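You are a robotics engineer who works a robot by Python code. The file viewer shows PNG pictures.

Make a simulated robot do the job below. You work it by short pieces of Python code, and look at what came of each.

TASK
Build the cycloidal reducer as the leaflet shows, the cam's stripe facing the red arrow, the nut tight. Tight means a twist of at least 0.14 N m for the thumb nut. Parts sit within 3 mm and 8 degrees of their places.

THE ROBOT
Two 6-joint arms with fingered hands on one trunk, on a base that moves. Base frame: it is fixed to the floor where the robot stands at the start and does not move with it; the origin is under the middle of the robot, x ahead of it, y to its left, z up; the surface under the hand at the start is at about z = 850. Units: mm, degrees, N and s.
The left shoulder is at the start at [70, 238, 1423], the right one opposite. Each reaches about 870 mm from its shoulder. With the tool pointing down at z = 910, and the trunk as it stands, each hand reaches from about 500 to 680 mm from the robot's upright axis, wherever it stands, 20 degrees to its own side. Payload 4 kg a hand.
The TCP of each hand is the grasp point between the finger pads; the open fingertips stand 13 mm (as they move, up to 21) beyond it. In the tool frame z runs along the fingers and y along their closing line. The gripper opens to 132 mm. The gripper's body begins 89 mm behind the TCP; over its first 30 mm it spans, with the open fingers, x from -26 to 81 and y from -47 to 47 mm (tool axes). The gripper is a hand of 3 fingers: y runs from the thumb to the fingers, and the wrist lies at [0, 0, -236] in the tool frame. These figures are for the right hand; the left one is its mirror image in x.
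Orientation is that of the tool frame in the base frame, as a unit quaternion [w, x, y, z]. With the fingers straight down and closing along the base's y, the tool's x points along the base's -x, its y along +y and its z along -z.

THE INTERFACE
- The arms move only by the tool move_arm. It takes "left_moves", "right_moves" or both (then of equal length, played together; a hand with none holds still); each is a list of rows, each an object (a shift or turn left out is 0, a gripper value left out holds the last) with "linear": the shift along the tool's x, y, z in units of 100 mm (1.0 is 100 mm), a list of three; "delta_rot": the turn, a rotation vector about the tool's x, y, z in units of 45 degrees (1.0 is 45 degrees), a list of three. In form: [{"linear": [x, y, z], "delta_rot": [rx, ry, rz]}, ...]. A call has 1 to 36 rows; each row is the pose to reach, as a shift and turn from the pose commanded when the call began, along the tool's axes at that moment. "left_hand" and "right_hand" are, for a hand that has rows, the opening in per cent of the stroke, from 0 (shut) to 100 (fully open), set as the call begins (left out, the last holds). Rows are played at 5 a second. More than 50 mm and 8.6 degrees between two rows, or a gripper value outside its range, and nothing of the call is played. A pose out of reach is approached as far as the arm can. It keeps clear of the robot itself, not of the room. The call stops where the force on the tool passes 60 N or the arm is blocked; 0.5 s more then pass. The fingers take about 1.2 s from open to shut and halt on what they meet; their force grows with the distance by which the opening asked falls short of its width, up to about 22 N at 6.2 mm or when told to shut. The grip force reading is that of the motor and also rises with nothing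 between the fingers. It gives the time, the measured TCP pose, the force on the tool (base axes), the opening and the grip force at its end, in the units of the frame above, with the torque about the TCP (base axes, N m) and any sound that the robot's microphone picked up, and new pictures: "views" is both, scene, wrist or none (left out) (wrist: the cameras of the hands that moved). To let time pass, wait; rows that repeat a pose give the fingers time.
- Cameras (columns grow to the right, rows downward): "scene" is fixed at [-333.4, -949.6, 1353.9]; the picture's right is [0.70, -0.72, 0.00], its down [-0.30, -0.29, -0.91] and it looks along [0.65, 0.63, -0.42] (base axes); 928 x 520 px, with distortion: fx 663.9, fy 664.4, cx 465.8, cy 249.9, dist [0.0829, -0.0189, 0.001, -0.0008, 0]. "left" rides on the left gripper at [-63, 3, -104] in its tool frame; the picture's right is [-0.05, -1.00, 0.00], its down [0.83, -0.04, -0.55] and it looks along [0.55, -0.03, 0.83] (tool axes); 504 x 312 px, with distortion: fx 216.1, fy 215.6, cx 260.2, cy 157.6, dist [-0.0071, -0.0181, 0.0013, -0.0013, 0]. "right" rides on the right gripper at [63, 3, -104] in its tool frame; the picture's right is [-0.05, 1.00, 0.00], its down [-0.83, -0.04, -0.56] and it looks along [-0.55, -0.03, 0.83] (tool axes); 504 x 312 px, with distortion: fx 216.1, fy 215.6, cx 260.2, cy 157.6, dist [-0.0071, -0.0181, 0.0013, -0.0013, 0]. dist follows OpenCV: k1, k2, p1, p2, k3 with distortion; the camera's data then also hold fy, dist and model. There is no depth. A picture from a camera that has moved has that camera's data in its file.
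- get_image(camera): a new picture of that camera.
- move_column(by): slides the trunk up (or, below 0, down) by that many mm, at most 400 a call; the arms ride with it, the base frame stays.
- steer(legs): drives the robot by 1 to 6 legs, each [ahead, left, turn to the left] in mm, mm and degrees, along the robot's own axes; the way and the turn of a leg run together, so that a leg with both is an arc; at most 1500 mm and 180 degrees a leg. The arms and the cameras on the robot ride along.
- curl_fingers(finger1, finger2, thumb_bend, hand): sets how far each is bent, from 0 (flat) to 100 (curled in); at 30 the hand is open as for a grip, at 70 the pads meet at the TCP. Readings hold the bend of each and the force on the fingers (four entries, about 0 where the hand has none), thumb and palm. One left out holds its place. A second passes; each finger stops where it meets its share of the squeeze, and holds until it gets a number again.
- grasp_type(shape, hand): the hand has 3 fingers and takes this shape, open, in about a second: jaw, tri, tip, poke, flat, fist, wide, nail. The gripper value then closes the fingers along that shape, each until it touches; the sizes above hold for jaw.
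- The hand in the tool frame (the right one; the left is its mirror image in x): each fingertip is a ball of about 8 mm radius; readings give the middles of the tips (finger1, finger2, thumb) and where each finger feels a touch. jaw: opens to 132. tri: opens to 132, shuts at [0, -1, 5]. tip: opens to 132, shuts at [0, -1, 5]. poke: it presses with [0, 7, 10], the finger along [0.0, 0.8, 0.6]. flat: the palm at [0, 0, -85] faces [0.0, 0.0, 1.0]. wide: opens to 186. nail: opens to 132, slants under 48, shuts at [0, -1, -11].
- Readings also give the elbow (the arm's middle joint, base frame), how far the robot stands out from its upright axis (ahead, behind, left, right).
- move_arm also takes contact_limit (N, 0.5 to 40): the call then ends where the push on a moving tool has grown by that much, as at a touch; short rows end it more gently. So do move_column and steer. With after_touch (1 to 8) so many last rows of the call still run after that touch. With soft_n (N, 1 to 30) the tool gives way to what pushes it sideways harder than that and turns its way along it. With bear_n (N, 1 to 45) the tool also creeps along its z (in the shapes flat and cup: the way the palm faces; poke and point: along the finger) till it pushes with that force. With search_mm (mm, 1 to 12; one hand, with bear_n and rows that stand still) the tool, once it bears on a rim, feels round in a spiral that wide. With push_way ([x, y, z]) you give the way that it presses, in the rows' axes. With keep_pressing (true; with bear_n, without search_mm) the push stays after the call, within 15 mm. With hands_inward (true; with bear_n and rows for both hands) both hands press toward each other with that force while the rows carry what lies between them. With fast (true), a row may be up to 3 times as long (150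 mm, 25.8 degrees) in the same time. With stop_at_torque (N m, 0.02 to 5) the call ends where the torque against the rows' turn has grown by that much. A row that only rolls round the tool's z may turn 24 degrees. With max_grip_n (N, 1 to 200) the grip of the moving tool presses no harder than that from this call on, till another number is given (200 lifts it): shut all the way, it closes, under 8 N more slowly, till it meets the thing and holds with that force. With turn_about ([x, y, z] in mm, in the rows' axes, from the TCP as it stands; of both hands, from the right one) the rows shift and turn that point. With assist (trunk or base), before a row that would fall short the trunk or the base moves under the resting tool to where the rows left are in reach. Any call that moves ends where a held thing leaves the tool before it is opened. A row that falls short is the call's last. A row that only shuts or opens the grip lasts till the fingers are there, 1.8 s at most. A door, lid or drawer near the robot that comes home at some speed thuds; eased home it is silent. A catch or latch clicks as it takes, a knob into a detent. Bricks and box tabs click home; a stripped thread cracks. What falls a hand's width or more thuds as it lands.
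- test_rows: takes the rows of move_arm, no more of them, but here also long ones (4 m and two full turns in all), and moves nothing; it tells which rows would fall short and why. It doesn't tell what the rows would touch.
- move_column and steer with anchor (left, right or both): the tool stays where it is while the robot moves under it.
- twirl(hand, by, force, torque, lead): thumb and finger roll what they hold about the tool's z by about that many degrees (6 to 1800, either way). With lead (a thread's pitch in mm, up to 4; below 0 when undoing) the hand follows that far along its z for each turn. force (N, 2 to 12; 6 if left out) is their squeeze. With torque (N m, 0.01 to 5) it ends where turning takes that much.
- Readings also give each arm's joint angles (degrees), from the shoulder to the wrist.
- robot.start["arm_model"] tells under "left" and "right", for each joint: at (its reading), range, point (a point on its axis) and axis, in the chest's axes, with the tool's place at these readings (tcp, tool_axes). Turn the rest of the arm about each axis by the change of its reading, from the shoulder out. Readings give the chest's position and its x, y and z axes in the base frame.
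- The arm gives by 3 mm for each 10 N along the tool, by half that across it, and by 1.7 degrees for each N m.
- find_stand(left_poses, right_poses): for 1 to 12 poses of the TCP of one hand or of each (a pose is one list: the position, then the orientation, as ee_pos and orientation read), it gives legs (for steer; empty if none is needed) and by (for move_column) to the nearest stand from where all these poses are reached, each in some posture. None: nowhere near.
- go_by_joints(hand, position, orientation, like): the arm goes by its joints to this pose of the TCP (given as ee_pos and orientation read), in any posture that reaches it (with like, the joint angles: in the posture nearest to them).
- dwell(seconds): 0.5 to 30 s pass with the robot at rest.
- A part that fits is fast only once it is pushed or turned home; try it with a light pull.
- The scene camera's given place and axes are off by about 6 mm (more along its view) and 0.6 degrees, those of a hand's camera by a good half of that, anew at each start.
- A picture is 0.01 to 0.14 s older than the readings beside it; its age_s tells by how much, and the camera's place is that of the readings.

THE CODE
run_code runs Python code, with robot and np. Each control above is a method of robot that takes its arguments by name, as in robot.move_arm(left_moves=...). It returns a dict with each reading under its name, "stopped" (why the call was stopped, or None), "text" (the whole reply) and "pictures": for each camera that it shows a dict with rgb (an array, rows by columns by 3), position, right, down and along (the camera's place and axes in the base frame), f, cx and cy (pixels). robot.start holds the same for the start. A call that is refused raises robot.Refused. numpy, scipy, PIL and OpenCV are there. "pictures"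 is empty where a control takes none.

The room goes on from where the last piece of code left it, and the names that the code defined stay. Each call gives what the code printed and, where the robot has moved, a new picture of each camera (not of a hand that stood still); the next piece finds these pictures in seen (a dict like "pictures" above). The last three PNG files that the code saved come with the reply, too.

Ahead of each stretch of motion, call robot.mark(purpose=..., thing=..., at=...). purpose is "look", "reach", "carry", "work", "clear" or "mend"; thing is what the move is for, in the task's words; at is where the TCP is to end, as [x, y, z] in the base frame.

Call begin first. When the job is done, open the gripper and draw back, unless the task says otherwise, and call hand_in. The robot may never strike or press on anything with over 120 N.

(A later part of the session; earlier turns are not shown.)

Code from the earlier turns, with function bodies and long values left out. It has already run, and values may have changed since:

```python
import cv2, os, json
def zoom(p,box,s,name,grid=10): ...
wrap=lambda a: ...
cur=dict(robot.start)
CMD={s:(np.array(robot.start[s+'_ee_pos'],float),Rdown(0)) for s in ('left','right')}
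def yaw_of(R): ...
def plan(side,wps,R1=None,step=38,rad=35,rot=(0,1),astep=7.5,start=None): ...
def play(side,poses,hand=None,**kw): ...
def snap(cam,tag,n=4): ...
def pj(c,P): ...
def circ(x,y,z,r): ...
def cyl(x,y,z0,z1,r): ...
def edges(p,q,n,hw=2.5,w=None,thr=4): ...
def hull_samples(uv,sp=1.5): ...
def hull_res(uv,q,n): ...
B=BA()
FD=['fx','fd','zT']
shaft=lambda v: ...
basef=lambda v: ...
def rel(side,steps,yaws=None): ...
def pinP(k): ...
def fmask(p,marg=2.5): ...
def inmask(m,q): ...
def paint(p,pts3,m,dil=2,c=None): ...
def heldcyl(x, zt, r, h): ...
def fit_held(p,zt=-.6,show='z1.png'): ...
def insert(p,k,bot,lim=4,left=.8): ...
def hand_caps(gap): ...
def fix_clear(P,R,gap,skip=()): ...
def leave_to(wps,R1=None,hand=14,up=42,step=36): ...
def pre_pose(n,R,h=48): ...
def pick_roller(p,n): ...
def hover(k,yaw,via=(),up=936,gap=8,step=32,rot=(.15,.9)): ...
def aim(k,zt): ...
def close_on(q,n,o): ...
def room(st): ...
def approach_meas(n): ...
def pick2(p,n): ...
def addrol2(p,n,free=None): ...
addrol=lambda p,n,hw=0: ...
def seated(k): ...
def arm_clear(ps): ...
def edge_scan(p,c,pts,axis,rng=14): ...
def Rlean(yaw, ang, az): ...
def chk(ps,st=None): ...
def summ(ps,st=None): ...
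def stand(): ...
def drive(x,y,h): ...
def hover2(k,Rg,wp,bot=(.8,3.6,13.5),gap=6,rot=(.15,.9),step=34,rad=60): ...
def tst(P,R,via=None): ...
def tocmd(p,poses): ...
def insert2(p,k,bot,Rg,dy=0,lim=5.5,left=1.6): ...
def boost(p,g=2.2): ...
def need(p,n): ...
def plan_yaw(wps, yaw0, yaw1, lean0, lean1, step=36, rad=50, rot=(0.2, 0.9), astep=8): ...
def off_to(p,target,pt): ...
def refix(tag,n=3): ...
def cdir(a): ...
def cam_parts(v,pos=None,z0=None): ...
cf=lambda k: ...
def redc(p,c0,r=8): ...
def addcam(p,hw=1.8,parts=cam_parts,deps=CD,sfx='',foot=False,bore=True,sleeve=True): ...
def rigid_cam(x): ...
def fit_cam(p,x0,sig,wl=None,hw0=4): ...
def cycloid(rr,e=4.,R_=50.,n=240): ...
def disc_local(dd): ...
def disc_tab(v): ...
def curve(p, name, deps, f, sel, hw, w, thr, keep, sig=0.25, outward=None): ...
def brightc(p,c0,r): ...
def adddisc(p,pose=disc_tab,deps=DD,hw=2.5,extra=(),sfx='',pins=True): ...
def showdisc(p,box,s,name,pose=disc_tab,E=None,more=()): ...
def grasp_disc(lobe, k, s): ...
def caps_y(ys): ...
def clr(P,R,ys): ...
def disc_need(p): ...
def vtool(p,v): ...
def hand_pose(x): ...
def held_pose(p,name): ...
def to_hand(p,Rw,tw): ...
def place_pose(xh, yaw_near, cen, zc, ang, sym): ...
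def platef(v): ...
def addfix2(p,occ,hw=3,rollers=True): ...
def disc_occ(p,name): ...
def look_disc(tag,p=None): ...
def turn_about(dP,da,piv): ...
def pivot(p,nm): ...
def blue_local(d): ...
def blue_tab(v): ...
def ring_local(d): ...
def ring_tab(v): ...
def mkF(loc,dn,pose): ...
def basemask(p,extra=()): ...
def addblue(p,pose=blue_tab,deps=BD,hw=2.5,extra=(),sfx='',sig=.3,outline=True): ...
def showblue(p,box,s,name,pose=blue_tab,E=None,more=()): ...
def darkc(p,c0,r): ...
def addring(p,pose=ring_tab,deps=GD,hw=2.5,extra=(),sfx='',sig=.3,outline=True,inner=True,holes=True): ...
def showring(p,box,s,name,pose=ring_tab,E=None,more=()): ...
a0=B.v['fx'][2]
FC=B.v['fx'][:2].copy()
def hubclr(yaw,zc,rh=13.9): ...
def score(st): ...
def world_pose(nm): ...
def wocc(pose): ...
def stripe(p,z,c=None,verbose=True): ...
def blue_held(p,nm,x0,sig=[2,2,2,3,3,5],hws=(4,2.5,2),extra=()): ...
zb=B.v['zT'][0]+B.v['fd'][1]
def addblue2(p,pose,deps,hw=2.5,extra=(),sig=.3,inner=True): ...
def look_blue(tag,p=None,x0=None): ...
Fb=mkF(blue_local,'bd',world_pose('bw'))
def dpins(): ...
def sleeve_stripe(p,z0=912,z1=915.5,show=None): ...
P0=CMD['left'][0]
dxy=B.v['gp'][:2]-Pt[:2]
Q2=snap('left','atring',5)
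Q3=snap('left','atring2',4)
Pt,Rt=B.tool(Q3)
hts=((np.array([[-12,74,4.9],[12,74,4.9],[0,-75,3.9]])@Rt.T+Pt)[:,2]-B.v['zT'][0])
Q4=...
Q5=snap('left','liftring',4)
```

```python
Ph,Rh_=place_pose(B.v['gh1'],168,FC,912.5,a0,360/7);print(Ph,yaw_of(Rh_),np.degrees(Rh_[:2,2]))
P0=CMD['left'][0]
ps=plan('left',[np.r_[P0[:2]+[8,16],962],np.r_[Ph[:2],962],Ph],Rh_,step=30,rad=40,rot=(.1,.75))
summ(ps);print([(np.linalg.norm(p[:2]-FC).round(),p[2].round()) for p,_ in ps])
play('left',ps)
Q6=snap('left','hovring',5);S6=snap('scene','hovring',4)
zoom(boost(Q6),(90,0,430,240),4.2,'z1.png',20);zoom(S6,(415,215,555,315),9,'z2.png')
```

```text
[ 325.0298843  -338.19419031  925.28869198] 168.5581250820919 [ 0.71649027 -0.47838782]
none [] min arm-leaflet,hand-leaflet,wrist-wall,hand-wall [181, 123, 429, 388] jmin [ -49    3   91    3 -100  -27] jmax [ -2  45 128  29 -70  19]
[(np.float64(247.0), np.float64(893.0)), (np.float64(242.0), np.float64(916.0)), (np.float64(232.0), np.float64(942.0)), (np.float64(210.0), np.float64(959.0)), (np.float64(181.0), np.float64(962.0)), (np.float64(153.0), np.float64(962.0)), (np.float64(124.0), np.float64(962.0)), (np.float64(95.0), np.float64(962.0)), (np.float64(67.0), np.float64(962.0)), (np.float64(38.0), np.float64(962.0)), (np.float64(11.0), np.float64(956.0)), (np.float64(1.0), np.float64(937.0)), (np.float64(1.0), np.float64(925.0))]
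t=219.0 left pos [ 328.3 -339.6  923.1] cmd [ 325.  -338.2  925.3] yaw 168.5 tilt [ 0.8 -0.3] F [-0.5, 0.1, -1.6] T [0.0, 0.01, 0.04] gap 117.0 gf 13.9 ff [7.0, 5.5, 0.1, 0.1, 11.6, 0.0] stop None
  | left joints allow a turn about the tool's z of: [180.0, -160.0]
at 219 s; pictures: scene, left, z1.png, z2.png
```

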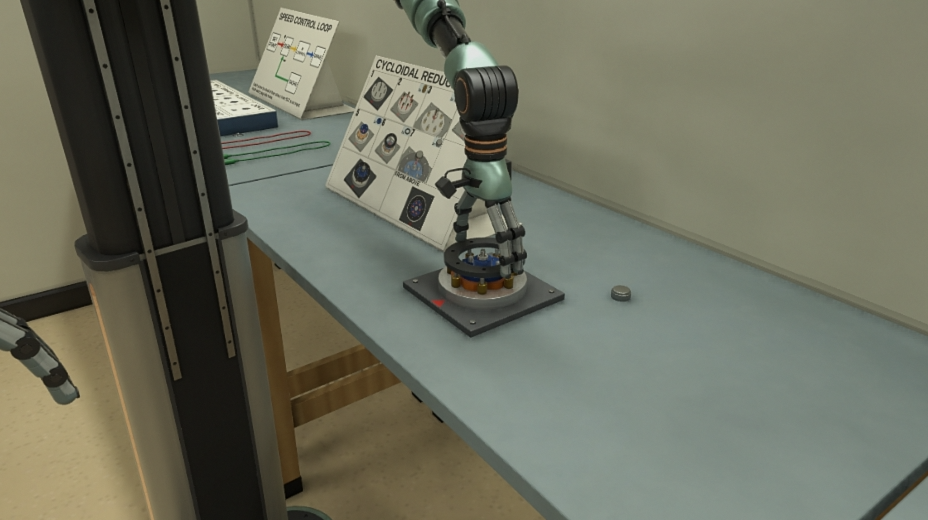

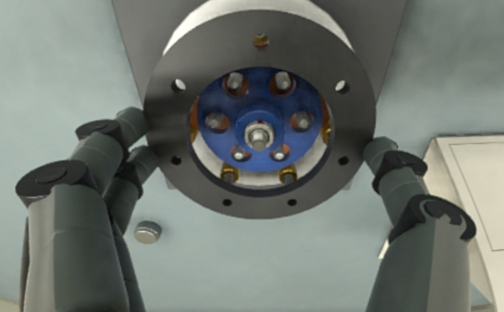

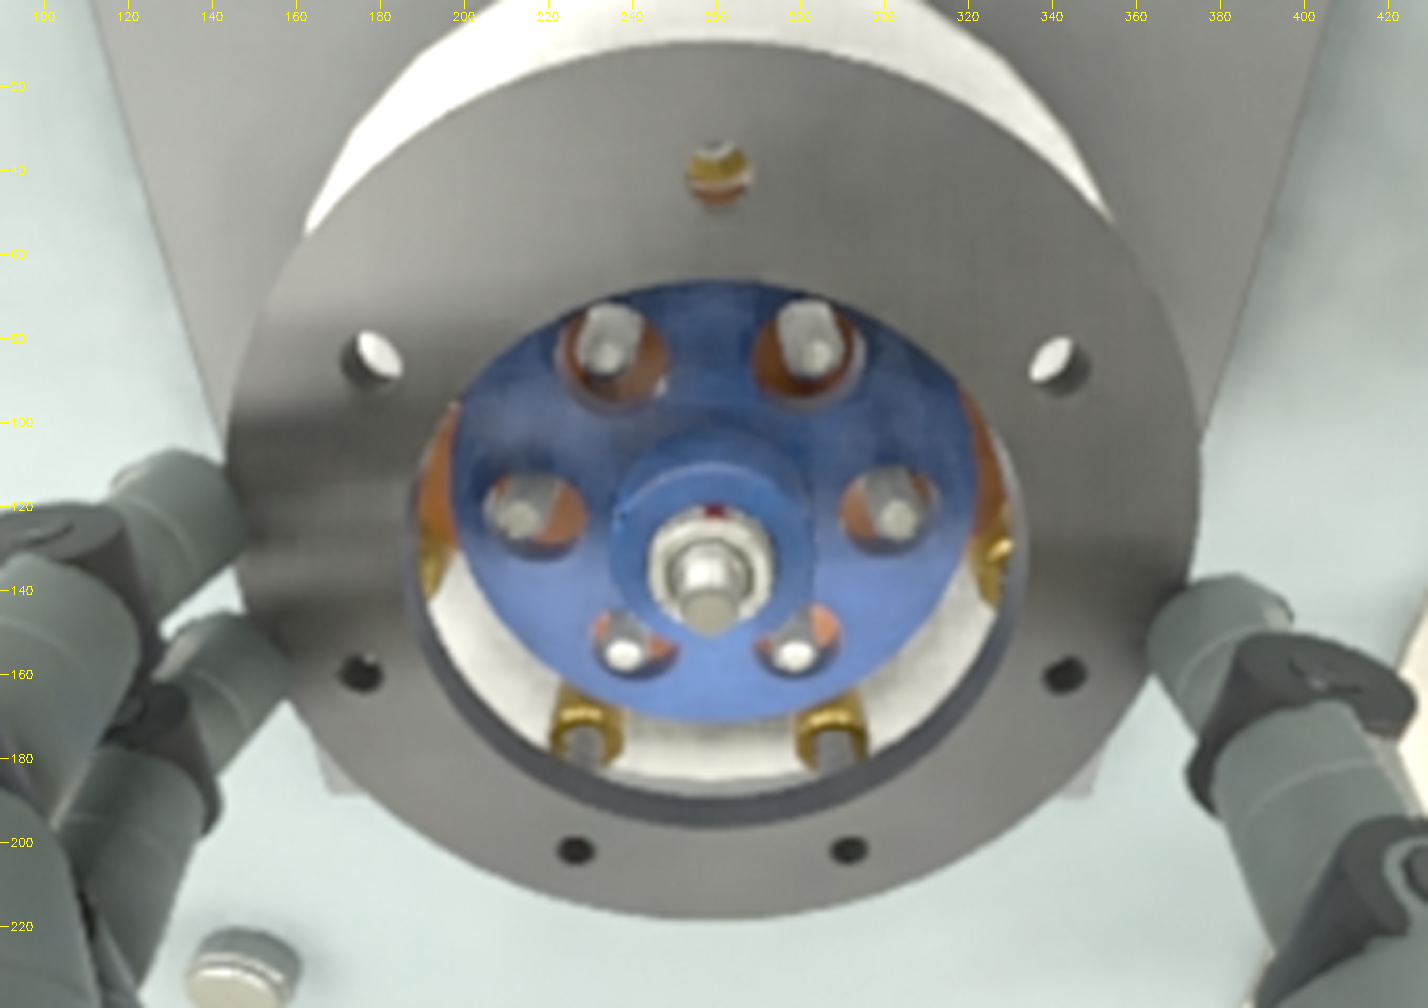

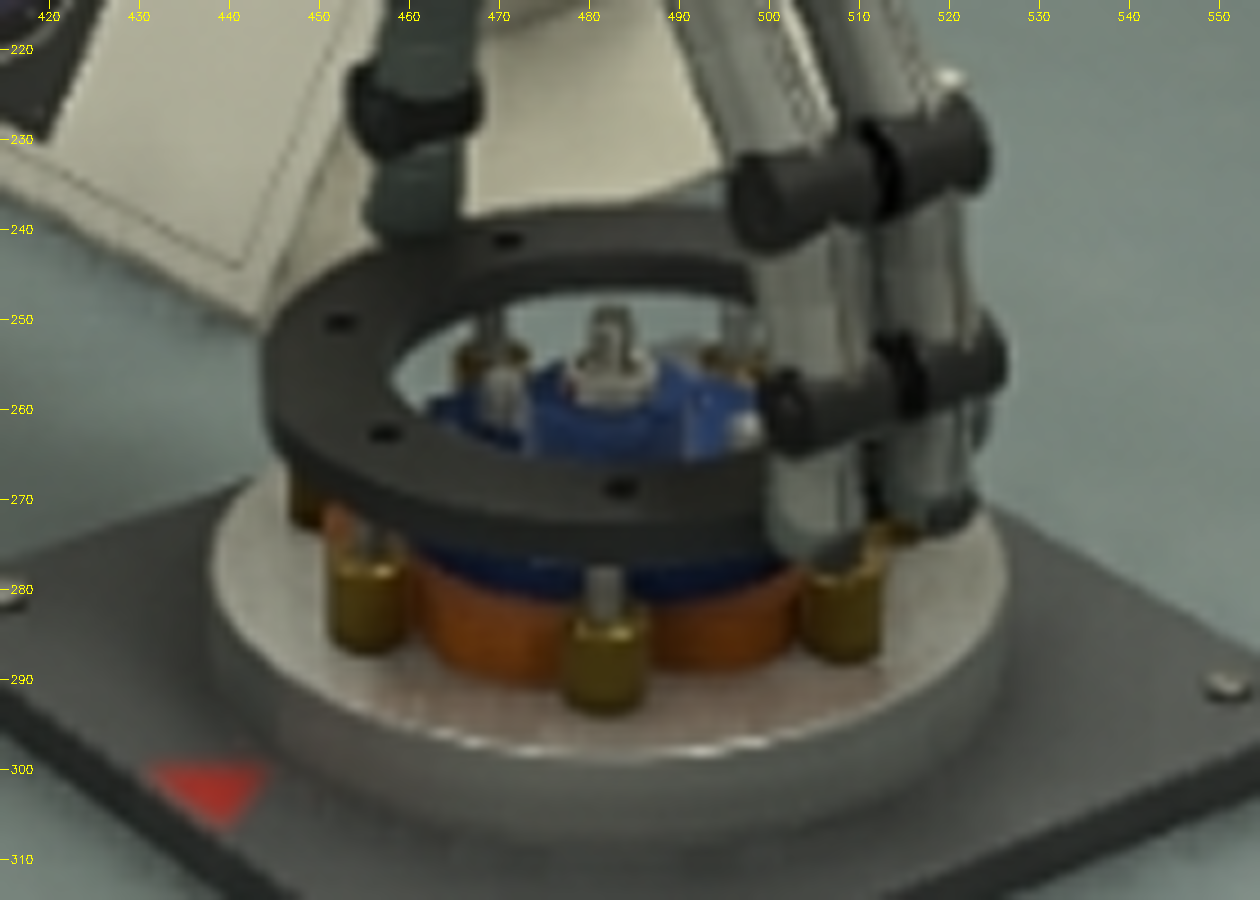

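```python
def ring_occ(pose):
    F=mkF(ring_local,'gd',pose);v=B.v;A=[F(k)(v) for k in('rim','foot','inner','innerb')];n=len(A[0]);out=[]
    for k in range(0,n,3): i=np.arange(k,k+4)%n;out.append(np.concatenate([a[i] for a in A]))
    return out
def addring2(p,pose,deps,hw=2.5,sig=.3,holes=range(7)):
    c=B.cam(p);m=basemask(p);F=mkF(ring_local,'gd',pose);v=B.v;E=[]
    E.append(B.hull(p,'gout',deps,F('body'),hw,(-.33,-.33,-.33),10,lambda q,n:~inmask(m,q),sig=sig))
    X=F('inner')(v);ctr=X.mean(0);s=((X-ctr)*(c[0]-X)).sum(1)/np.linalg.norm(c[0]-X,axis=1)/v['gd'][1]
    near=np.where(s>.03)[0];far=np.where(s<-.3)[0]
    if len(near)>3: E.append(curve(p,'gin',deps,F('inner'),near,min(hw,2),None,5,lambda q,n:~inmask(m,q),sig=sig*1.5))
    E.append(curve(p,'gint',deps,F('inner'),far,min(hw,2),(-.33,-.33,-.33),4,lambda q,n:~inmask(m,q),sig=sig))
    for k in holes:
        E.append(curve(p,'ghe%d'%k,deps,F('holes',k),slice(0,None,4),min(hw,1.8),None,5,lambda q,n:~inmask(m,q),sig=.4))
    return np.concatenate(E)
def discc(p,c0,r,w=(.33,.33,.33)):
    return brightc(p,c0,r)
def look_ring(tag,p=None,x0=None,ps=None):
    p=p or snap('left',tag,6);nm='gh_'+tag;B.par(nm,B.v['gh1'].copy() if x0 is None else x0,[1,1,.5,1.5,1.5,1]);pose=held_pose(p,nm)
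    for hw in (5,3,2):
        E1=addring2(p,pose,[nm,'gd'],min(hw,2.5));B.solve([nm],it=3)
        occ=ring_occ(pose);E2=addfix2(p,occ+[Fb('body')(B.v),Fb('hub')(B.v)]+wocc(world_pose('dw')),hw)
        c=B.cam(p);m=fmask(p).copy()
        for x in occ: m=paint(p,x,m,2,c)
        E3=[B.hull(p,'slv',FD,lambda v:circ(*v['fx'][:2],916.2,8.0),min(hw,3),(.5,.5,0),8,lambda q,n:(np.abs(n[:,0])>.6)&~inmask(m,q),sig=.4)]
        mi=m
        for x in dpins(): mi=paint(p,x,mi,2,c)
        E3.append(B.hull(p,'bwout',FD+['bd'],lambda v:cyl(*v['fx'][:2],890.6,890.6+v['bd'][1],v['bd'][0]),min(hw,3),(-.7,-.1,.5),5,lambda q,n:~inmask(mi,q),sig=.7))
        B.solve([B.vi(p),'b'+B.vi(p)],it=4)
    Rr,t=pose(B.v);da=(B.v['fx'][2]-np.degrees(np.arctan2(Rr[1,0],Rr[0,0]))+180/7)%(360/7)-180/7;d=np.r_[B.v['fx'][:2],zb+14]-t
    print('in hand',B.v[nm].round(2),'dv',B.v[B.vi(p)].round(2),'| need',d.round(2),'dyaw',round(da,2),'tilt',np.degrees(Rr[:2,2]).round(2),'bottom z',t[2].round(1),'tool',B.tool(p)[0].round(2))
    c=B.cam(p);Rd,td=world_pose('dw')(B.v);g=disc_local(B.v['dd'])
    showring(p,(100,0,420,230),4.5,'z1.png',pose,np.concatenate([E1,E2]+E3),more=[pj(c,basef(B.v)),pj(c,circ(*shaft(B.v),3))]+[pj(c,circ(*(x@Rd.T+td),2.4)) for x in g['pint']]+[pj(c,circ(*pinP(k),2)) for k in range(7)]);return p,d,da
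Q6,d,da=look_ring('hov',Q6)
showring(S6,(415,215,555,315),9,'z2.png',held_pose(Q6,'gh_hov'),more=[pj(B.cam(S6),basef(B.v))])
```

```text
in hand [-1.140e+00 -9.100e-01  1.360e+01 -5.400e-01  1.000e-02 -2.803e+01] dv [ 0.37  0.95 -0.19 -0.02 -0.    0.02] | need [ -4.27  -0.06 -14.48] dyaw 0.1 tilt [-0.69  0.82] bottom z 908.8 tool [ 328.84 -338.69  922.46]
at 219 s; pictures: z1.png, z2.png
```

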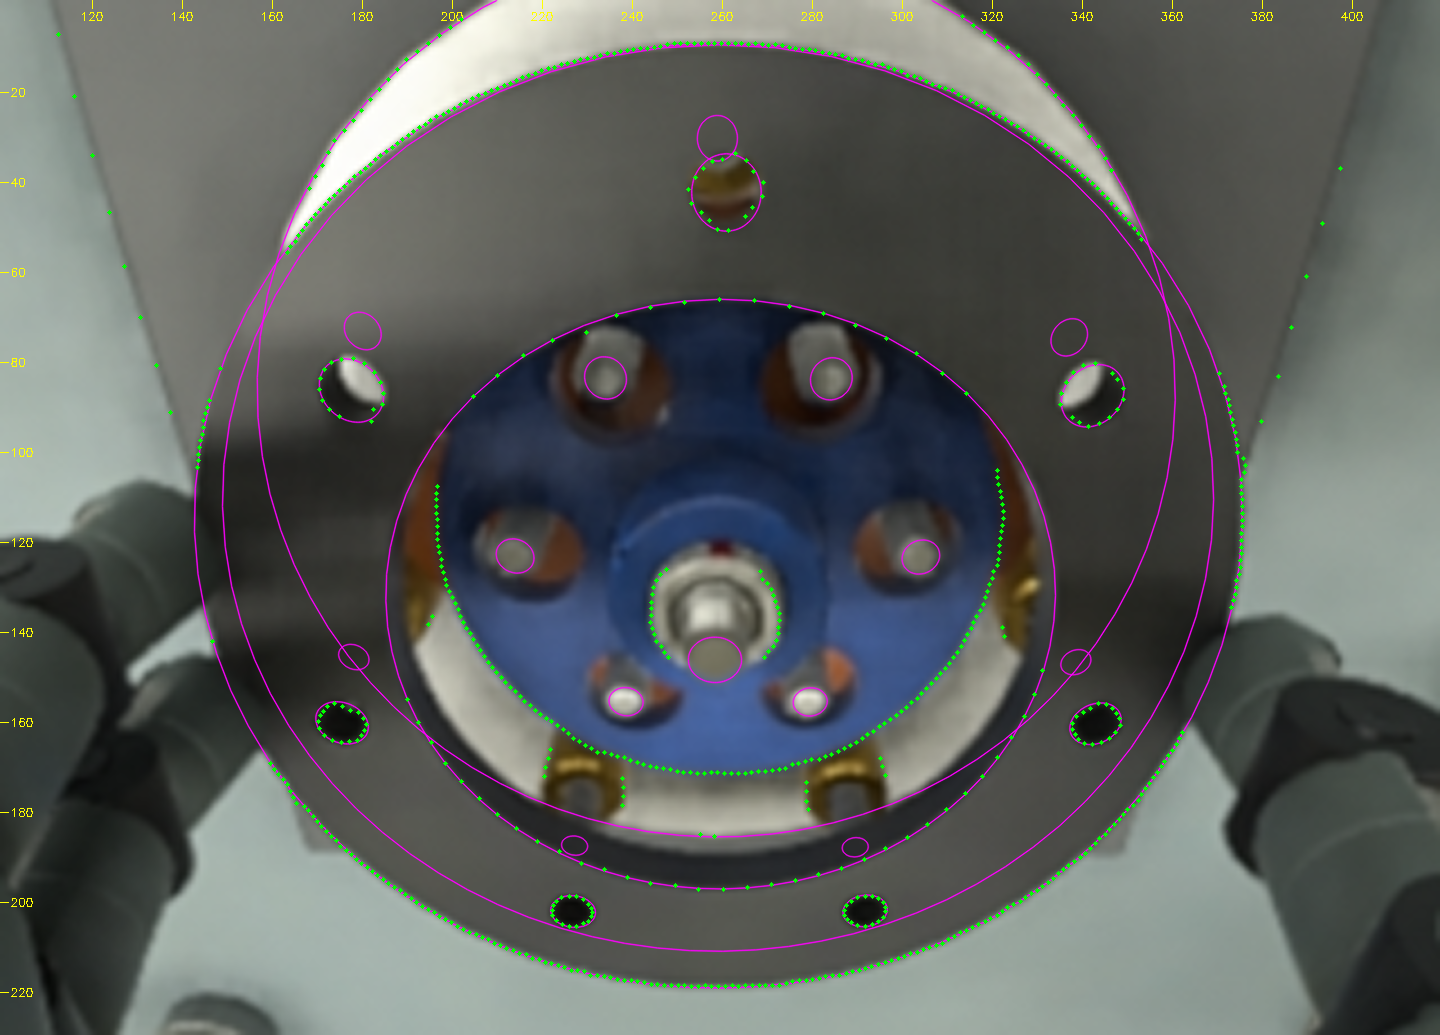

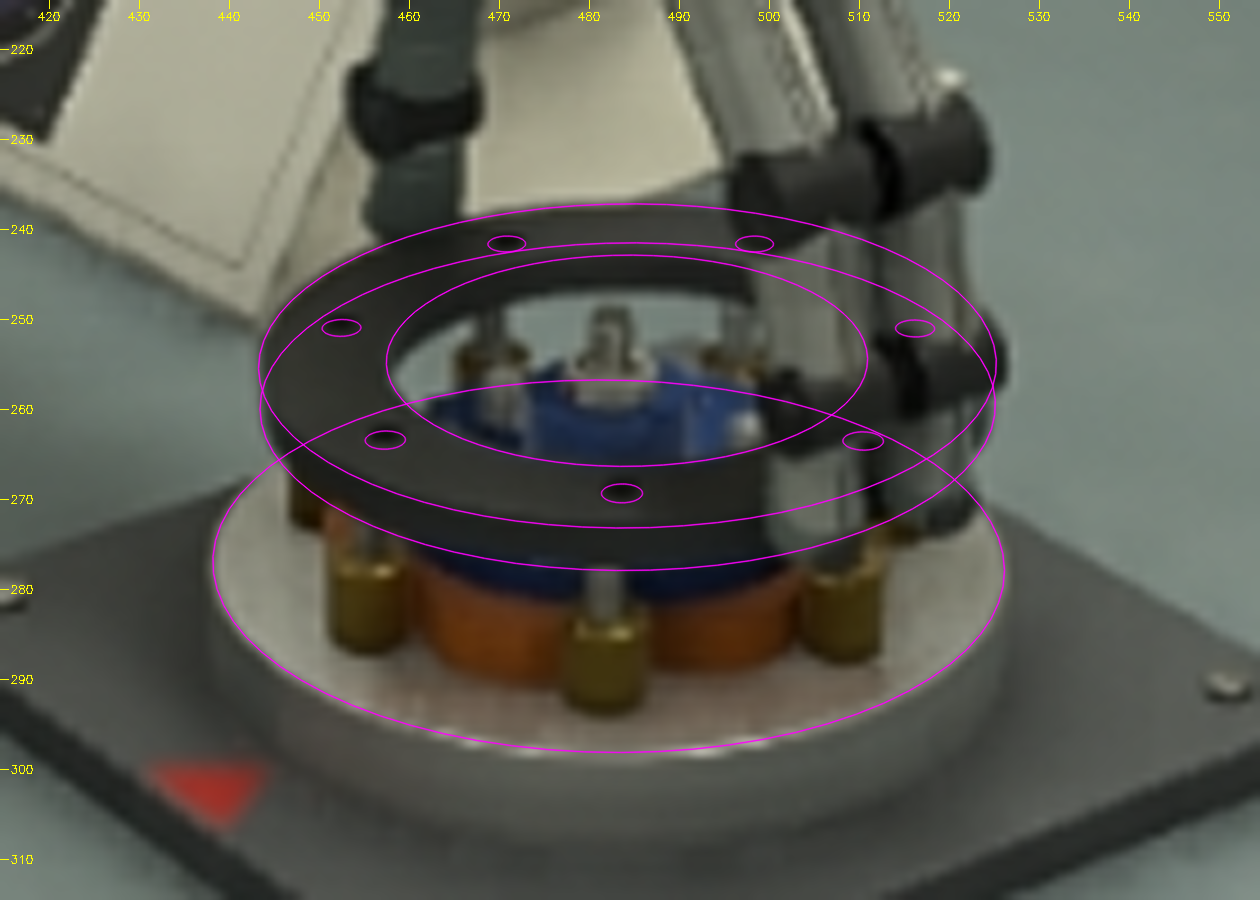

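```python
def ring_resid(p,x):
    B.v['gtmp']=np.array(x,float);pose=held_pose(p,'gtmp');c=B.cam(p);F=mkF(ring_local,'gd',pose);m=fmask(p)
    q,n=hull_samples(pj(c,F('body')(B.v)),1.5);e,ok=edges(p,q,n,2.5,(-.33,-.33,-.33),8);ok&=~inmask(m,q);r=((e-q)*n).sum(1);an=np.degrees(np.arctan2(n[:,1],n[:,0]))
    print(p['tag'],[(a,round(float(np.median(r[ok&(np.abs(wrap(an-a))<15)])),2)) for a in range(-180,180,30) if (ok&(np.abs(wrap(an-a))<15)).sum()>2])
    o=[]
    for k in range(7):
        X=F('hc',k)(B.v);uv=pj(c,X)
        if uv[1]>150: o.append((uv.round().astype(int).tolist(),(darkc(p,uv,3.3*216/((X-c[0])@c[1][2]))-uv).round(2).tolist()))
    print('   ',o);del B.v['gtmp']
for p in (Q4,Q5,Q6): ring_resid(p,B.v['gh1'])
```

```text
gripring [(-180, -0.63), (-150, -0.38), (-120, -0.12), (-90, 0.38), (-60, 0.75), (-30, 0.75), (0, 0.75), (30, 0.63), (60, 0.75), (90, 0.63), (120, 0.37), (150, 0.06)]
    [([291, 202], [0.6, 0.49]), ([343, 161], [0.82, -0.24]), ([174, 160], [-1.1, -1.14]), ([226, 202], [0.3, 0.49])]
liftring [(-180, -0.31), (-150, -0.25), (-120, 0.0), (-90, 0.37), (-60, 0.5), (-30, 0.5), (0, 0.25), (30, -0.13), (60, -0.12), (90, 0.13), (120, 0.37), (150, 0.25)]
    [([291, 202], [0.34, 0.03]), ([343, 161], [0.45, -0.62]), ([174, 160], [-1.51, -1.42]), ([226, 202], [0.2, 0.31])]
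hovring [(-180, -1.63), (-150, -1.87), (-120, -1.5), (-90, -0.63), (-60, -0.13), (-30, -0.12), (0, -0.25), (30, -0.5), (60, -0.25), (90, 0.12), (120, 0.13), (150, -0.25)]
    [([291, 202], [0.81, -0.29]), ([343, 161], [0.64, -1.12]), ([174, 160], [0.73, 0.51]), ([226, 202], [0.83, 0.38])]
at 219 s; pictures: none, as the robot has not moved
```

```python
def ring_joint(p,s,nm):
    pose=held_pose(p,nm);F=mkF(ring_local,'gd',pose);c=B.cam(p);cs=B.cam(s);m=fmask(p);bn='gb'+B.vi(p);B.par(bn,-.3,.4)
    B.obs=[o for o in B.obs if not(o[0] is p and o[1] in('gout','gin'))]
    Pt,Rt=B.tool(p);H=caps_y(p['tips'][:,1]);W=H[:,:3]@Rt.T+Pt;ms=np.zeros(s['rgb'].shape[:2],np.uint8)
    for w in W: u=pj(cs,w);cv2.circle(ms,(int(u[0]),int(u[1])),9,1,-1)
    for it in range(3):
        q,n=hull_samples(pj(c,F('body')(B.v)),2);e,ok=edges(p,q,n,2.5,(-.33,-.33,-.33),14);ok&=~inmask(m,q);e,n=e[ok],n[ok];sg=.3*np.sqrt(len(e)/16)
        B.add(p,'gout',[nm,bn],lambda v,c,e=e,n=n,sg=sg:(hull_res(pj(c,F('body')(v)),e,n)-v[bn][0])/sg)
        for k in range(7):
            uv=pj(cs,F('hc',k)(B.v))
            if not inmask(ms,uv[None])[0]:
                cc=darkc(s,uv,1.8)
                if cc is not None: B.pt(s,'gh%d'%k,[nm,B.vi(p)],F('hc',k),cc,.25)
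        B.solve([nm,bn,B.vi(p),'b'+B.vi(p)],it=3)
    Rr,t=pose(B.v);da=(B.v['fx'][2]-np.degrees(np.arctan2(Rr[1,0],Rr[0,0]))+180/7)%(360/7)-180/7;d=np.r_[B.v['fx'][:2],zb+14]-t
    print('JOINT in hand',B.v[nm].round(2),'bias',B.v[bn].round(2),'| need',d.round(2),'dyaw',round(da,2),'tilt',np.degrees(Rr[:2,2]).round(2),'bottom z',t[2].round(1))
    return d,da
d,da=ring_joint(Q6,S6,'gh_hov')
showring(S6,(415,215,555,315),9,'z2.png',held_pose(Q6,'gh_hov'),more=[pj(B.cam(S6),basef(B.v))])
```

```text
JOINT in hand [-1.180e+00 -9.100e-01  1.357e+01 -5.000e-01  1.000e-02 -2.803e+01] bias [-0.02] | need [ -4.22  -0.08 -14.57] dyaw 0.11 tilt [-0.71  0.78] bottom z 908.9
at 219 s; pictures: z2.png
```

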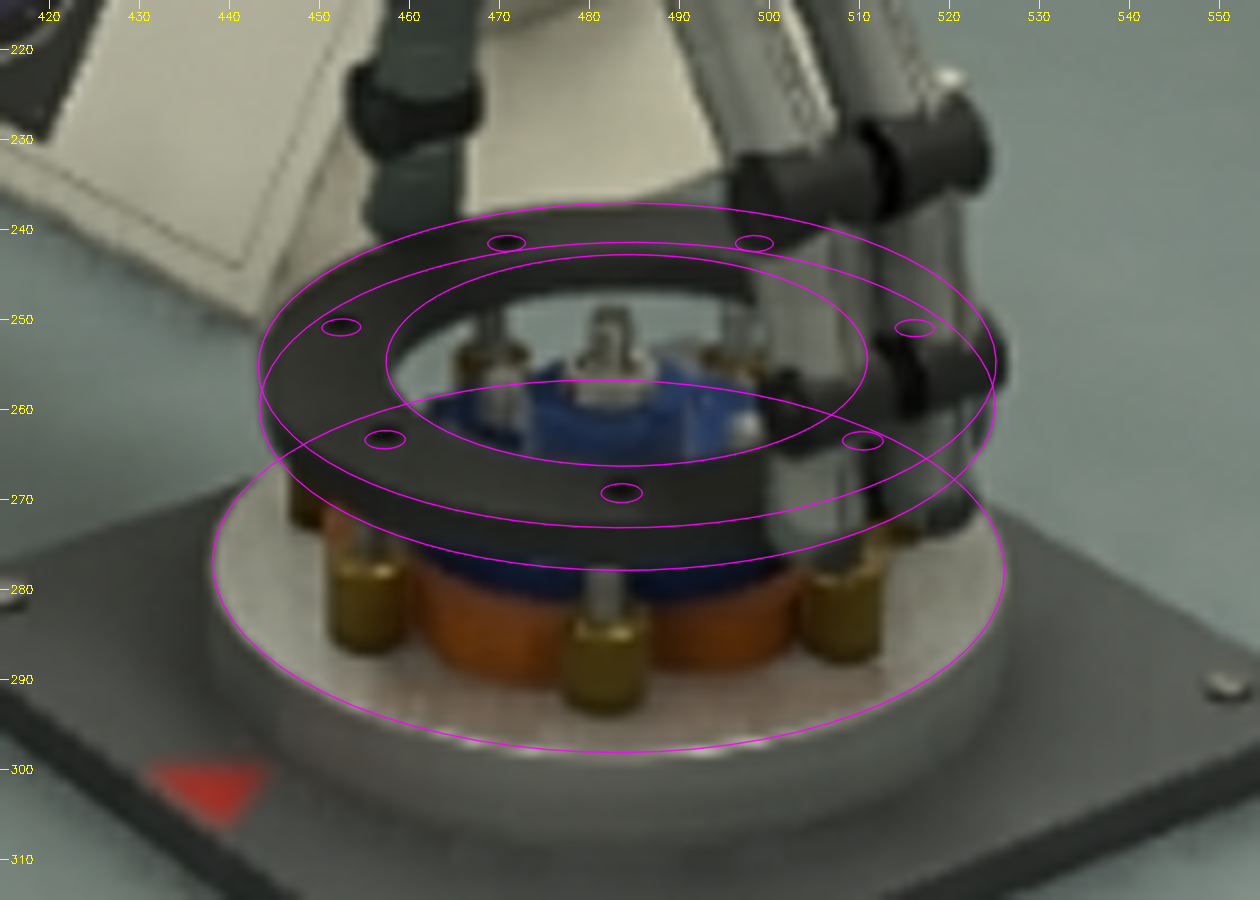

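```python
dd_=np.r_[d[:2]*.95,.5]
play('left',rel('left',[dd_*[.5,.5,1],dd_,dd_]))
Q7,d,da=look_ring('r7',x0=B.v['gh_hov']);S7=snap('scene','r7',4);d,da=ring_joint(Q7,S7,'gh_r7')
```

```text
t=219.8 left pos [ 322.8 -337.8  924.7] cmd [ 321.  -338.3  925.8] yaw 168.5 tilt [ 0.8 -0.3] F [0.3, -0.4, -1.3] T [0.02, 0.01, 0.03] gap 117.0 gf 14.0 ff [6.9, 5.6, 0.1, 0.0, 11.5, 0.0] stop None
  | left joints allow a turn about the tool's z of: [180.0, -160.0]
in hand [ -1.09  -0.89  13.56  -0.49  -0.18 -28.07] dv [ 0.43 -0.18 -0.09 -0.01  0.    0.03] | need [  0.69  -0.27 -16.16] dyaw 0.08 tilt [-0.49  0.71] bottom z 910.5 tool [ 323.84 -338.47  924.1 ]
JOINT in hand [ -1.12  -0.9   13.51  -0.53  -0.25 -28.07] bias [0.1] | need [  0.75  -0.32 -16.32] dyaw 0.09 tilt [-0.42  0.75] bottom z 910.7
at 220 s; pictures: scene, left, z1.png
```

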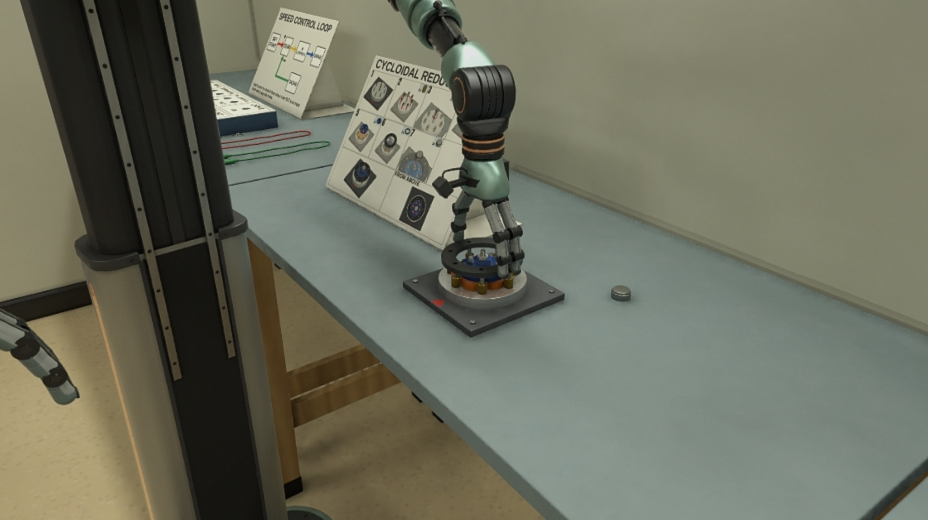

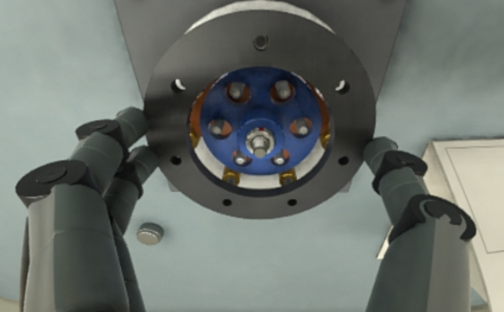

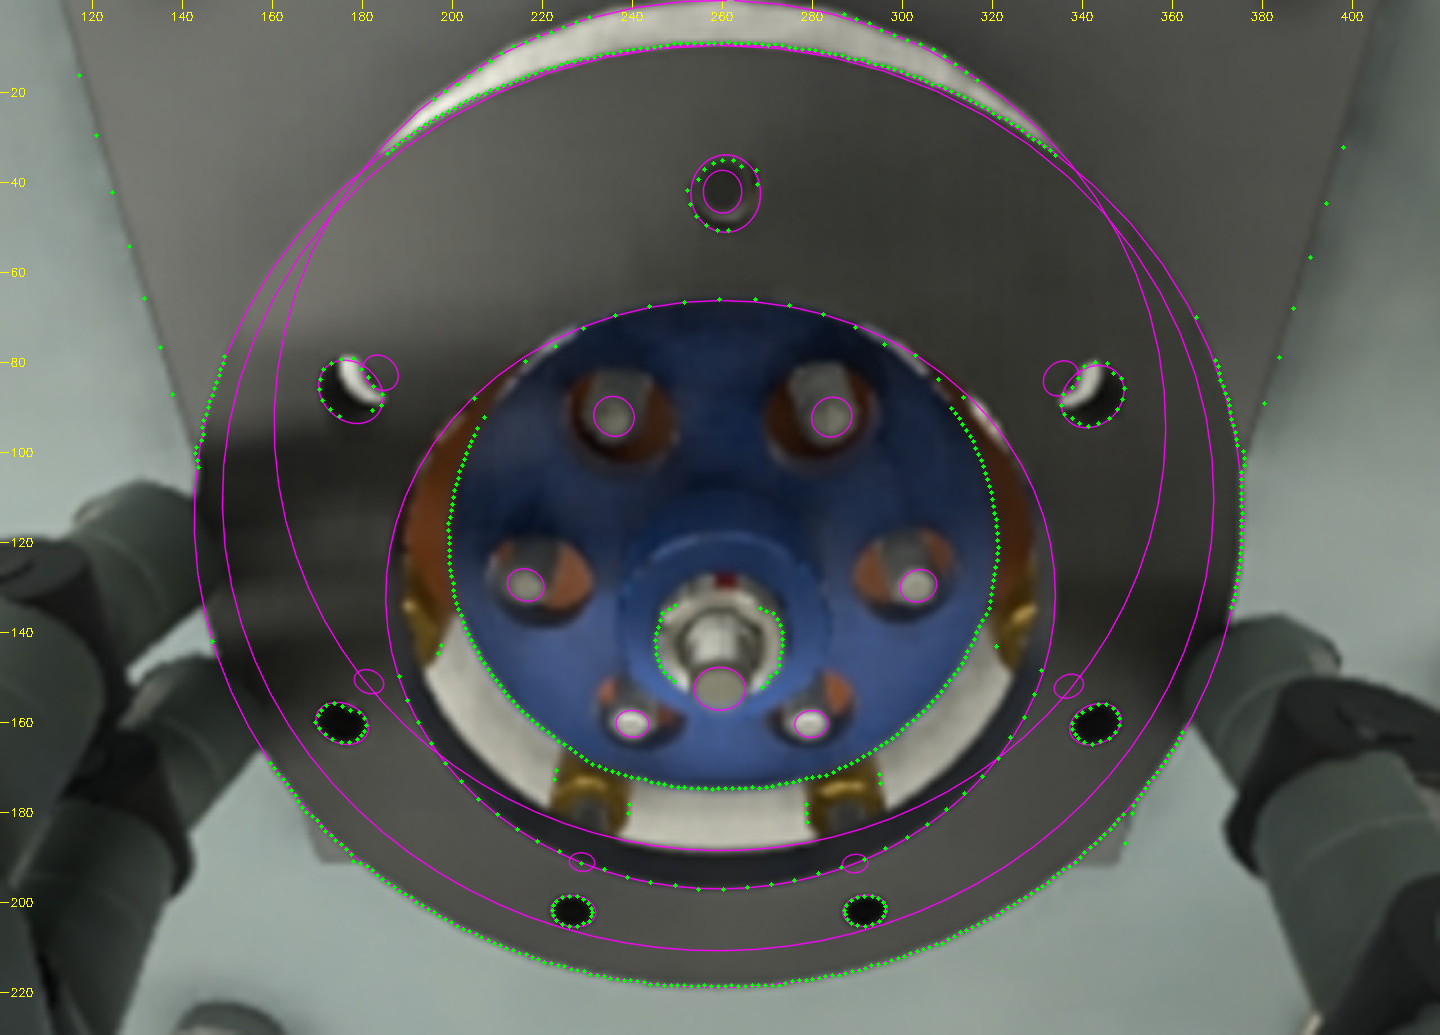

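```python
play('left',rel('left',[(.4,-.2,-z) for z in (1,2.2,3.4,4.6,5.8,7)]),contact_limit=3)
Q8,d,da=look_ring('r8',x0=B.v['gh_r7']);S8=snap('scene','r8',4);d,da=ring_joint(Q8,S8,'gh_r8')
```

```text
t=221.4 left pos [ 321.3 -339.6  920.6] cmd [ 321.3 -339.6  920.6] yaw 168.4 tilt [ 0.8 -0.1] F [0.4, -0.2, -0.2] T [0.1, 0.01, 0.01] gap 116.9 gf 13.9 ff [6.8, 5.5, 0.0, 0.0, 12.3, 0.0] stop stopped in row 5 (left hand): the force on the tool changed by as much as was asked; the commanded pose now lies on the row's line, as far along as the tool got
  | left joints allow a turn about the tool's z of: [180.0, -160.0] | stopped in row 5 (left hand): the force on the tool changed by as much as was asked; the commanded pose now lies on the row's line, as far along as the tool got
in hand [ -1.24  -1.01  13.19  -0.17  -0.92 -28.08] dv [ 0.01  0.66  0.13 -0.03 -0.01  0.01] | need [  2.84  -0.04 -13.74] dyaw 0.09 tilt [0.16 0.09] bottom z 908.1 tool [ 321.82 -338.88  921.31]
JOINT in hand [ -1.32  -1.02  13.13  -0.18  -0.85 -28.08] bias [-0.05] | need [  2.95  -0.12 -13.96] dyaw 0.09 tilt [0.1  0.12] bottom z 908.3
at 221 s; pictures: scene, z1.png
```

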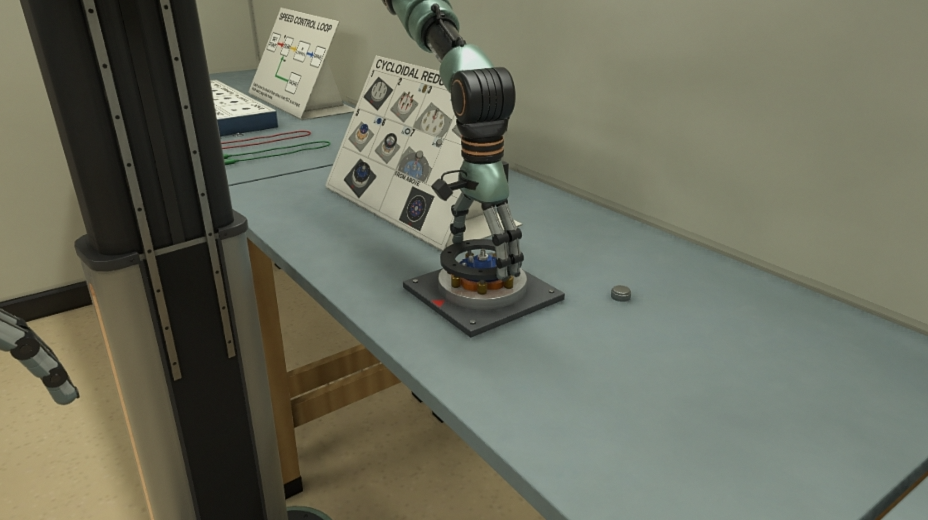

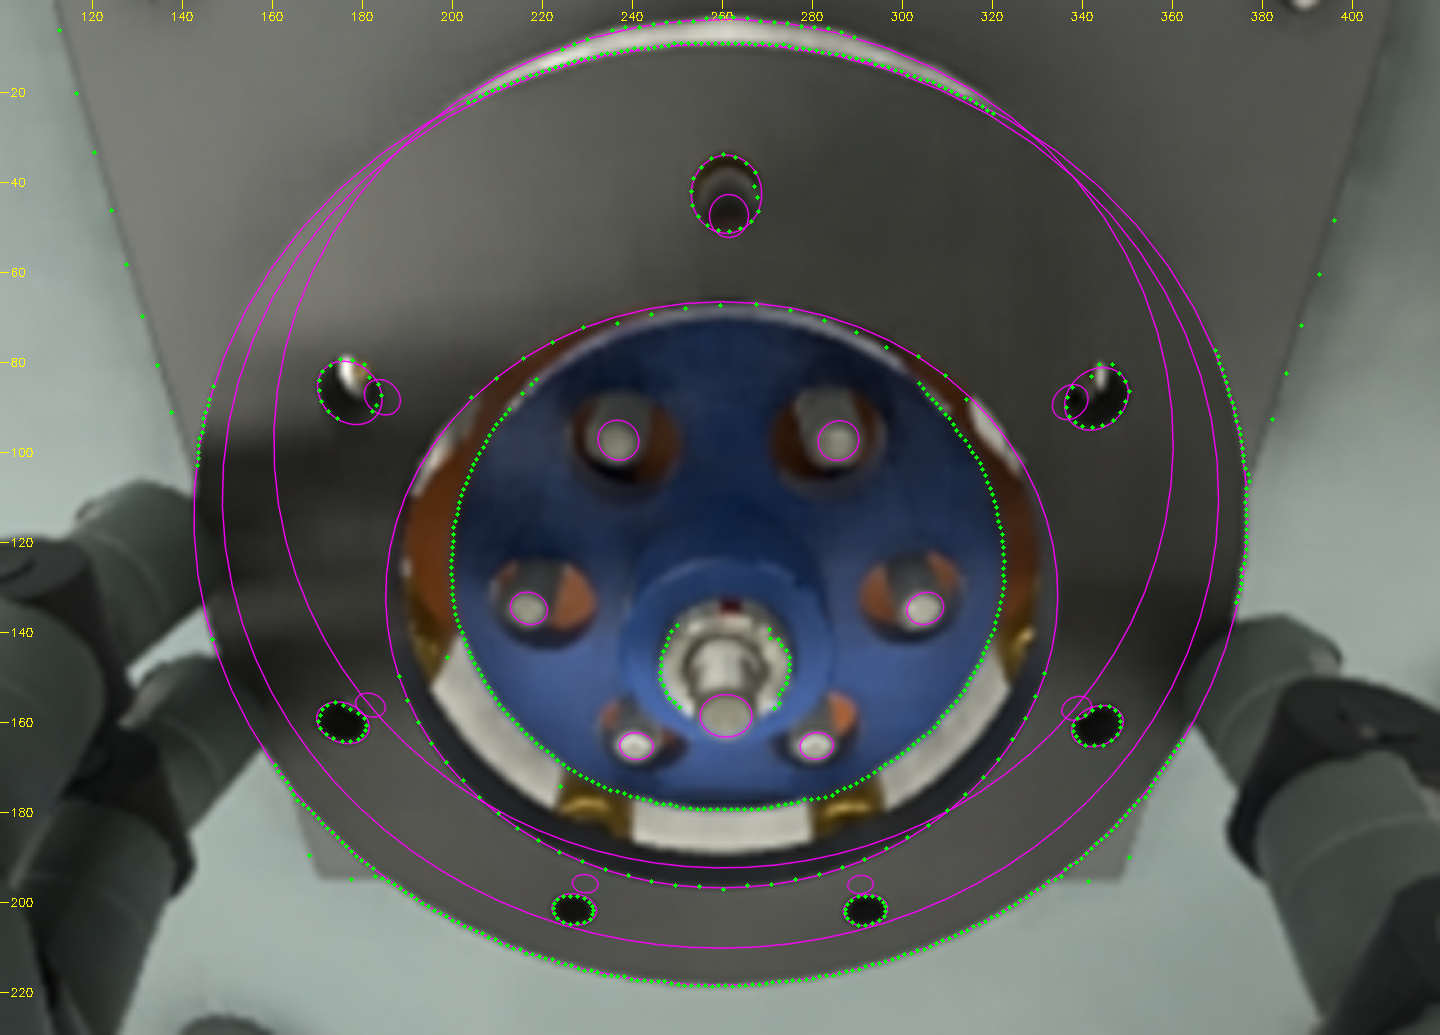

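```python
play('left',rel('left',[(.9,0,-.1),(1.8,0,-.3),(2.5,0,-.6),(2.6,0,-1.3),(2.6,0,-2.2),(2.6,0,-3.2),(2.6,0,-4.2)]),contact_limit=5)
Q9,d,da=look_ring('r9',x0=B.v['gh_r8']);S9=snap('scene','r9',4);d,da=ring_joint(Q9,S9,'gh_r9')
```

```text
t=222.9 left pos [ 322.8 -344.1  920.2] cmd [ 322.8 -344.1  920.2] yaw 168.8 tilt [ 0.5 -0.7] F [-1.5, -9.4, -0.2] T [-0.01, -0.09, 0.17] gap 102.4 gf 13.6 ff [5.6, 5.5, 0.0, 0.0, 0.8, 0.1] stop stopped in row 5 (left hand): the force on the tool changed by as much as was asked; the commanded pose now lies on the row's line, as far along as the tool got
  | left joints allow a turn about the tool's z of: [180.0, -160.0] | stopped in row 5 (left hand): the force on the tool changed by as much as was asked; the commanded pose now lies on the row's line, as far along as the tool got
in hand [ -2.23  -0.88  13.19  -2.06  -4.24 -28.18] dv [ 0.38  0.92  0.11  0.06 -0.01 -0.02] | need [  1.96   4.62 -13.08] dyaw -0.19 tilt [4.01 1.82] bottom z 907.4 tool [ 323.75 -343.49  920.67]
JOINT in hand [ -2.47  -0.68  12.91  -0.96  -4.75 -28.18] bias [-0.13] | need [  2.24   4.79 -13.42] dyaw -0.19 tilt [4.32 0.62] bottom z 907.8
at 223 s; pictures: scene, left, z1.png
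```

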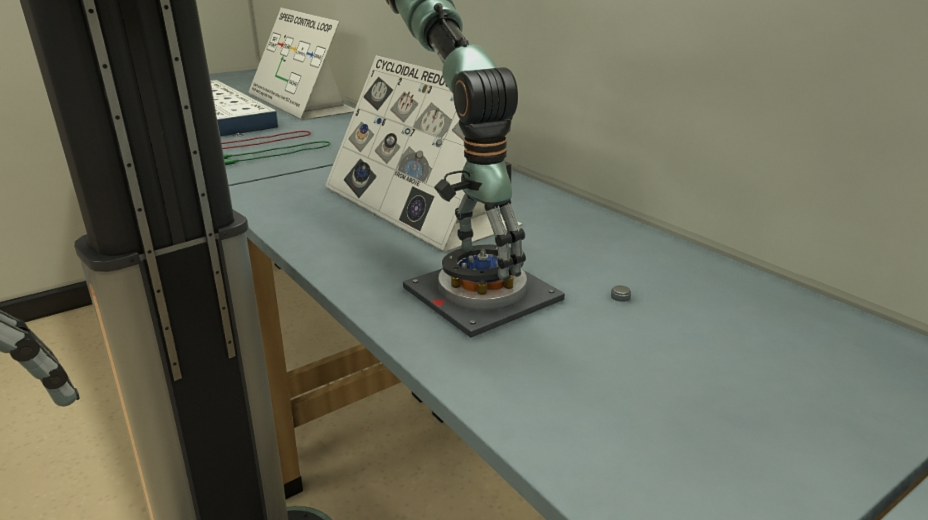

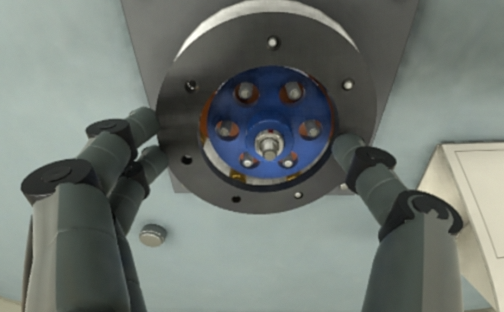

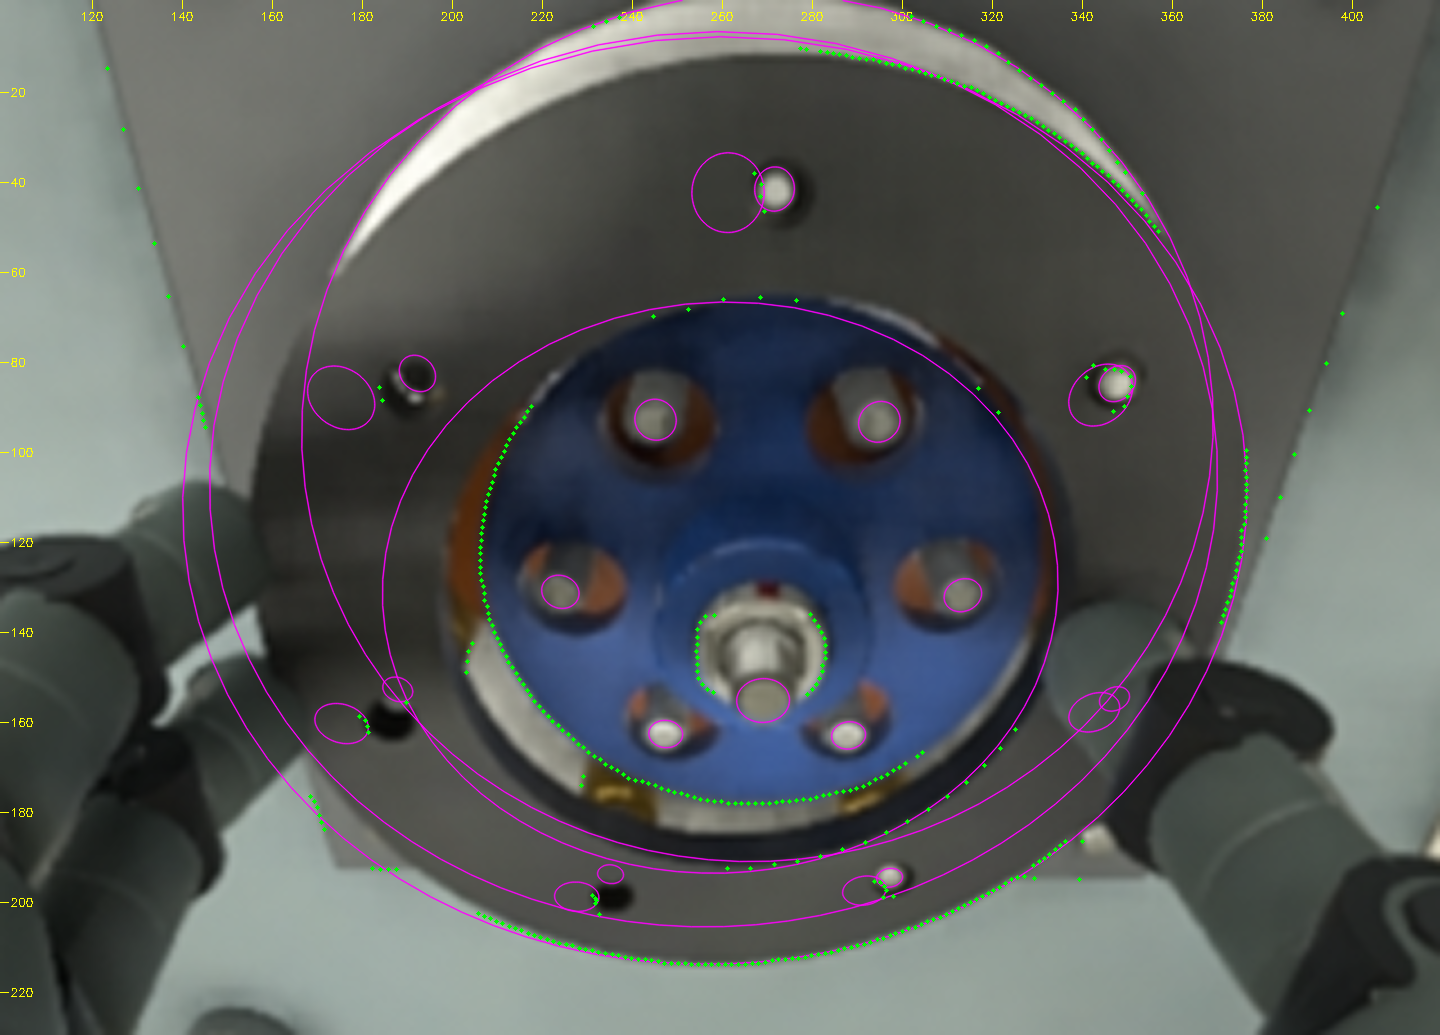

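```python
print(cur['left_fingertips'],cur.get('left_touch'))
B.obs=[o for o in B.obs if not((o[0] is Q9 or o[0] is S9) and o[1].startswith('g'))]
B.par('gw',[*FC,903,-3.5,0,a0],[2,2,4,5,5,2]);gw=world_pose('gw')
def fit_gw(p,s,hws=(5,4,3,2)):
    F=mkF(ring_local,'gd',gw);cs=B.cam(s)
    B.obs=[o for o in B.obs if 'gw' not in o[2]];B.pri['gw']=(B.v['gw'].copy(),np.array([2,2,5,5,5,2.]))
    for hw in hws:
        E=addring2(p,gw,['gw','gd'],hw);B.solve(['gw'],it=4)
    B.show('gw');return E
E=fit_gw(Q9,S9)
showring(Q9,(100,0,420,230),4.5,'z1.png',gw,E)
zoom(S9,(415,215,555,315),9,'z2.png');showring(S9,(415,215,555,315),9,'z3.png',gw)
```

```text
[[-11.8, 59.0, 5.3], [12.1, 59.7, 5.5], [-0.4, -48.7, 6.7]] [[-10.4, 52.0, 6.9], [9.5, 52.4, 7.0], [3.1, -52.8, 15.7]]
gw [ 324.34 -337.7   901.82   -6.15    1.15  170.83] +- [0.03 0.03 0.07 0.11 0.09 0.05]
at 223 s; pictures: z1.png, z2.png, z3.png
```

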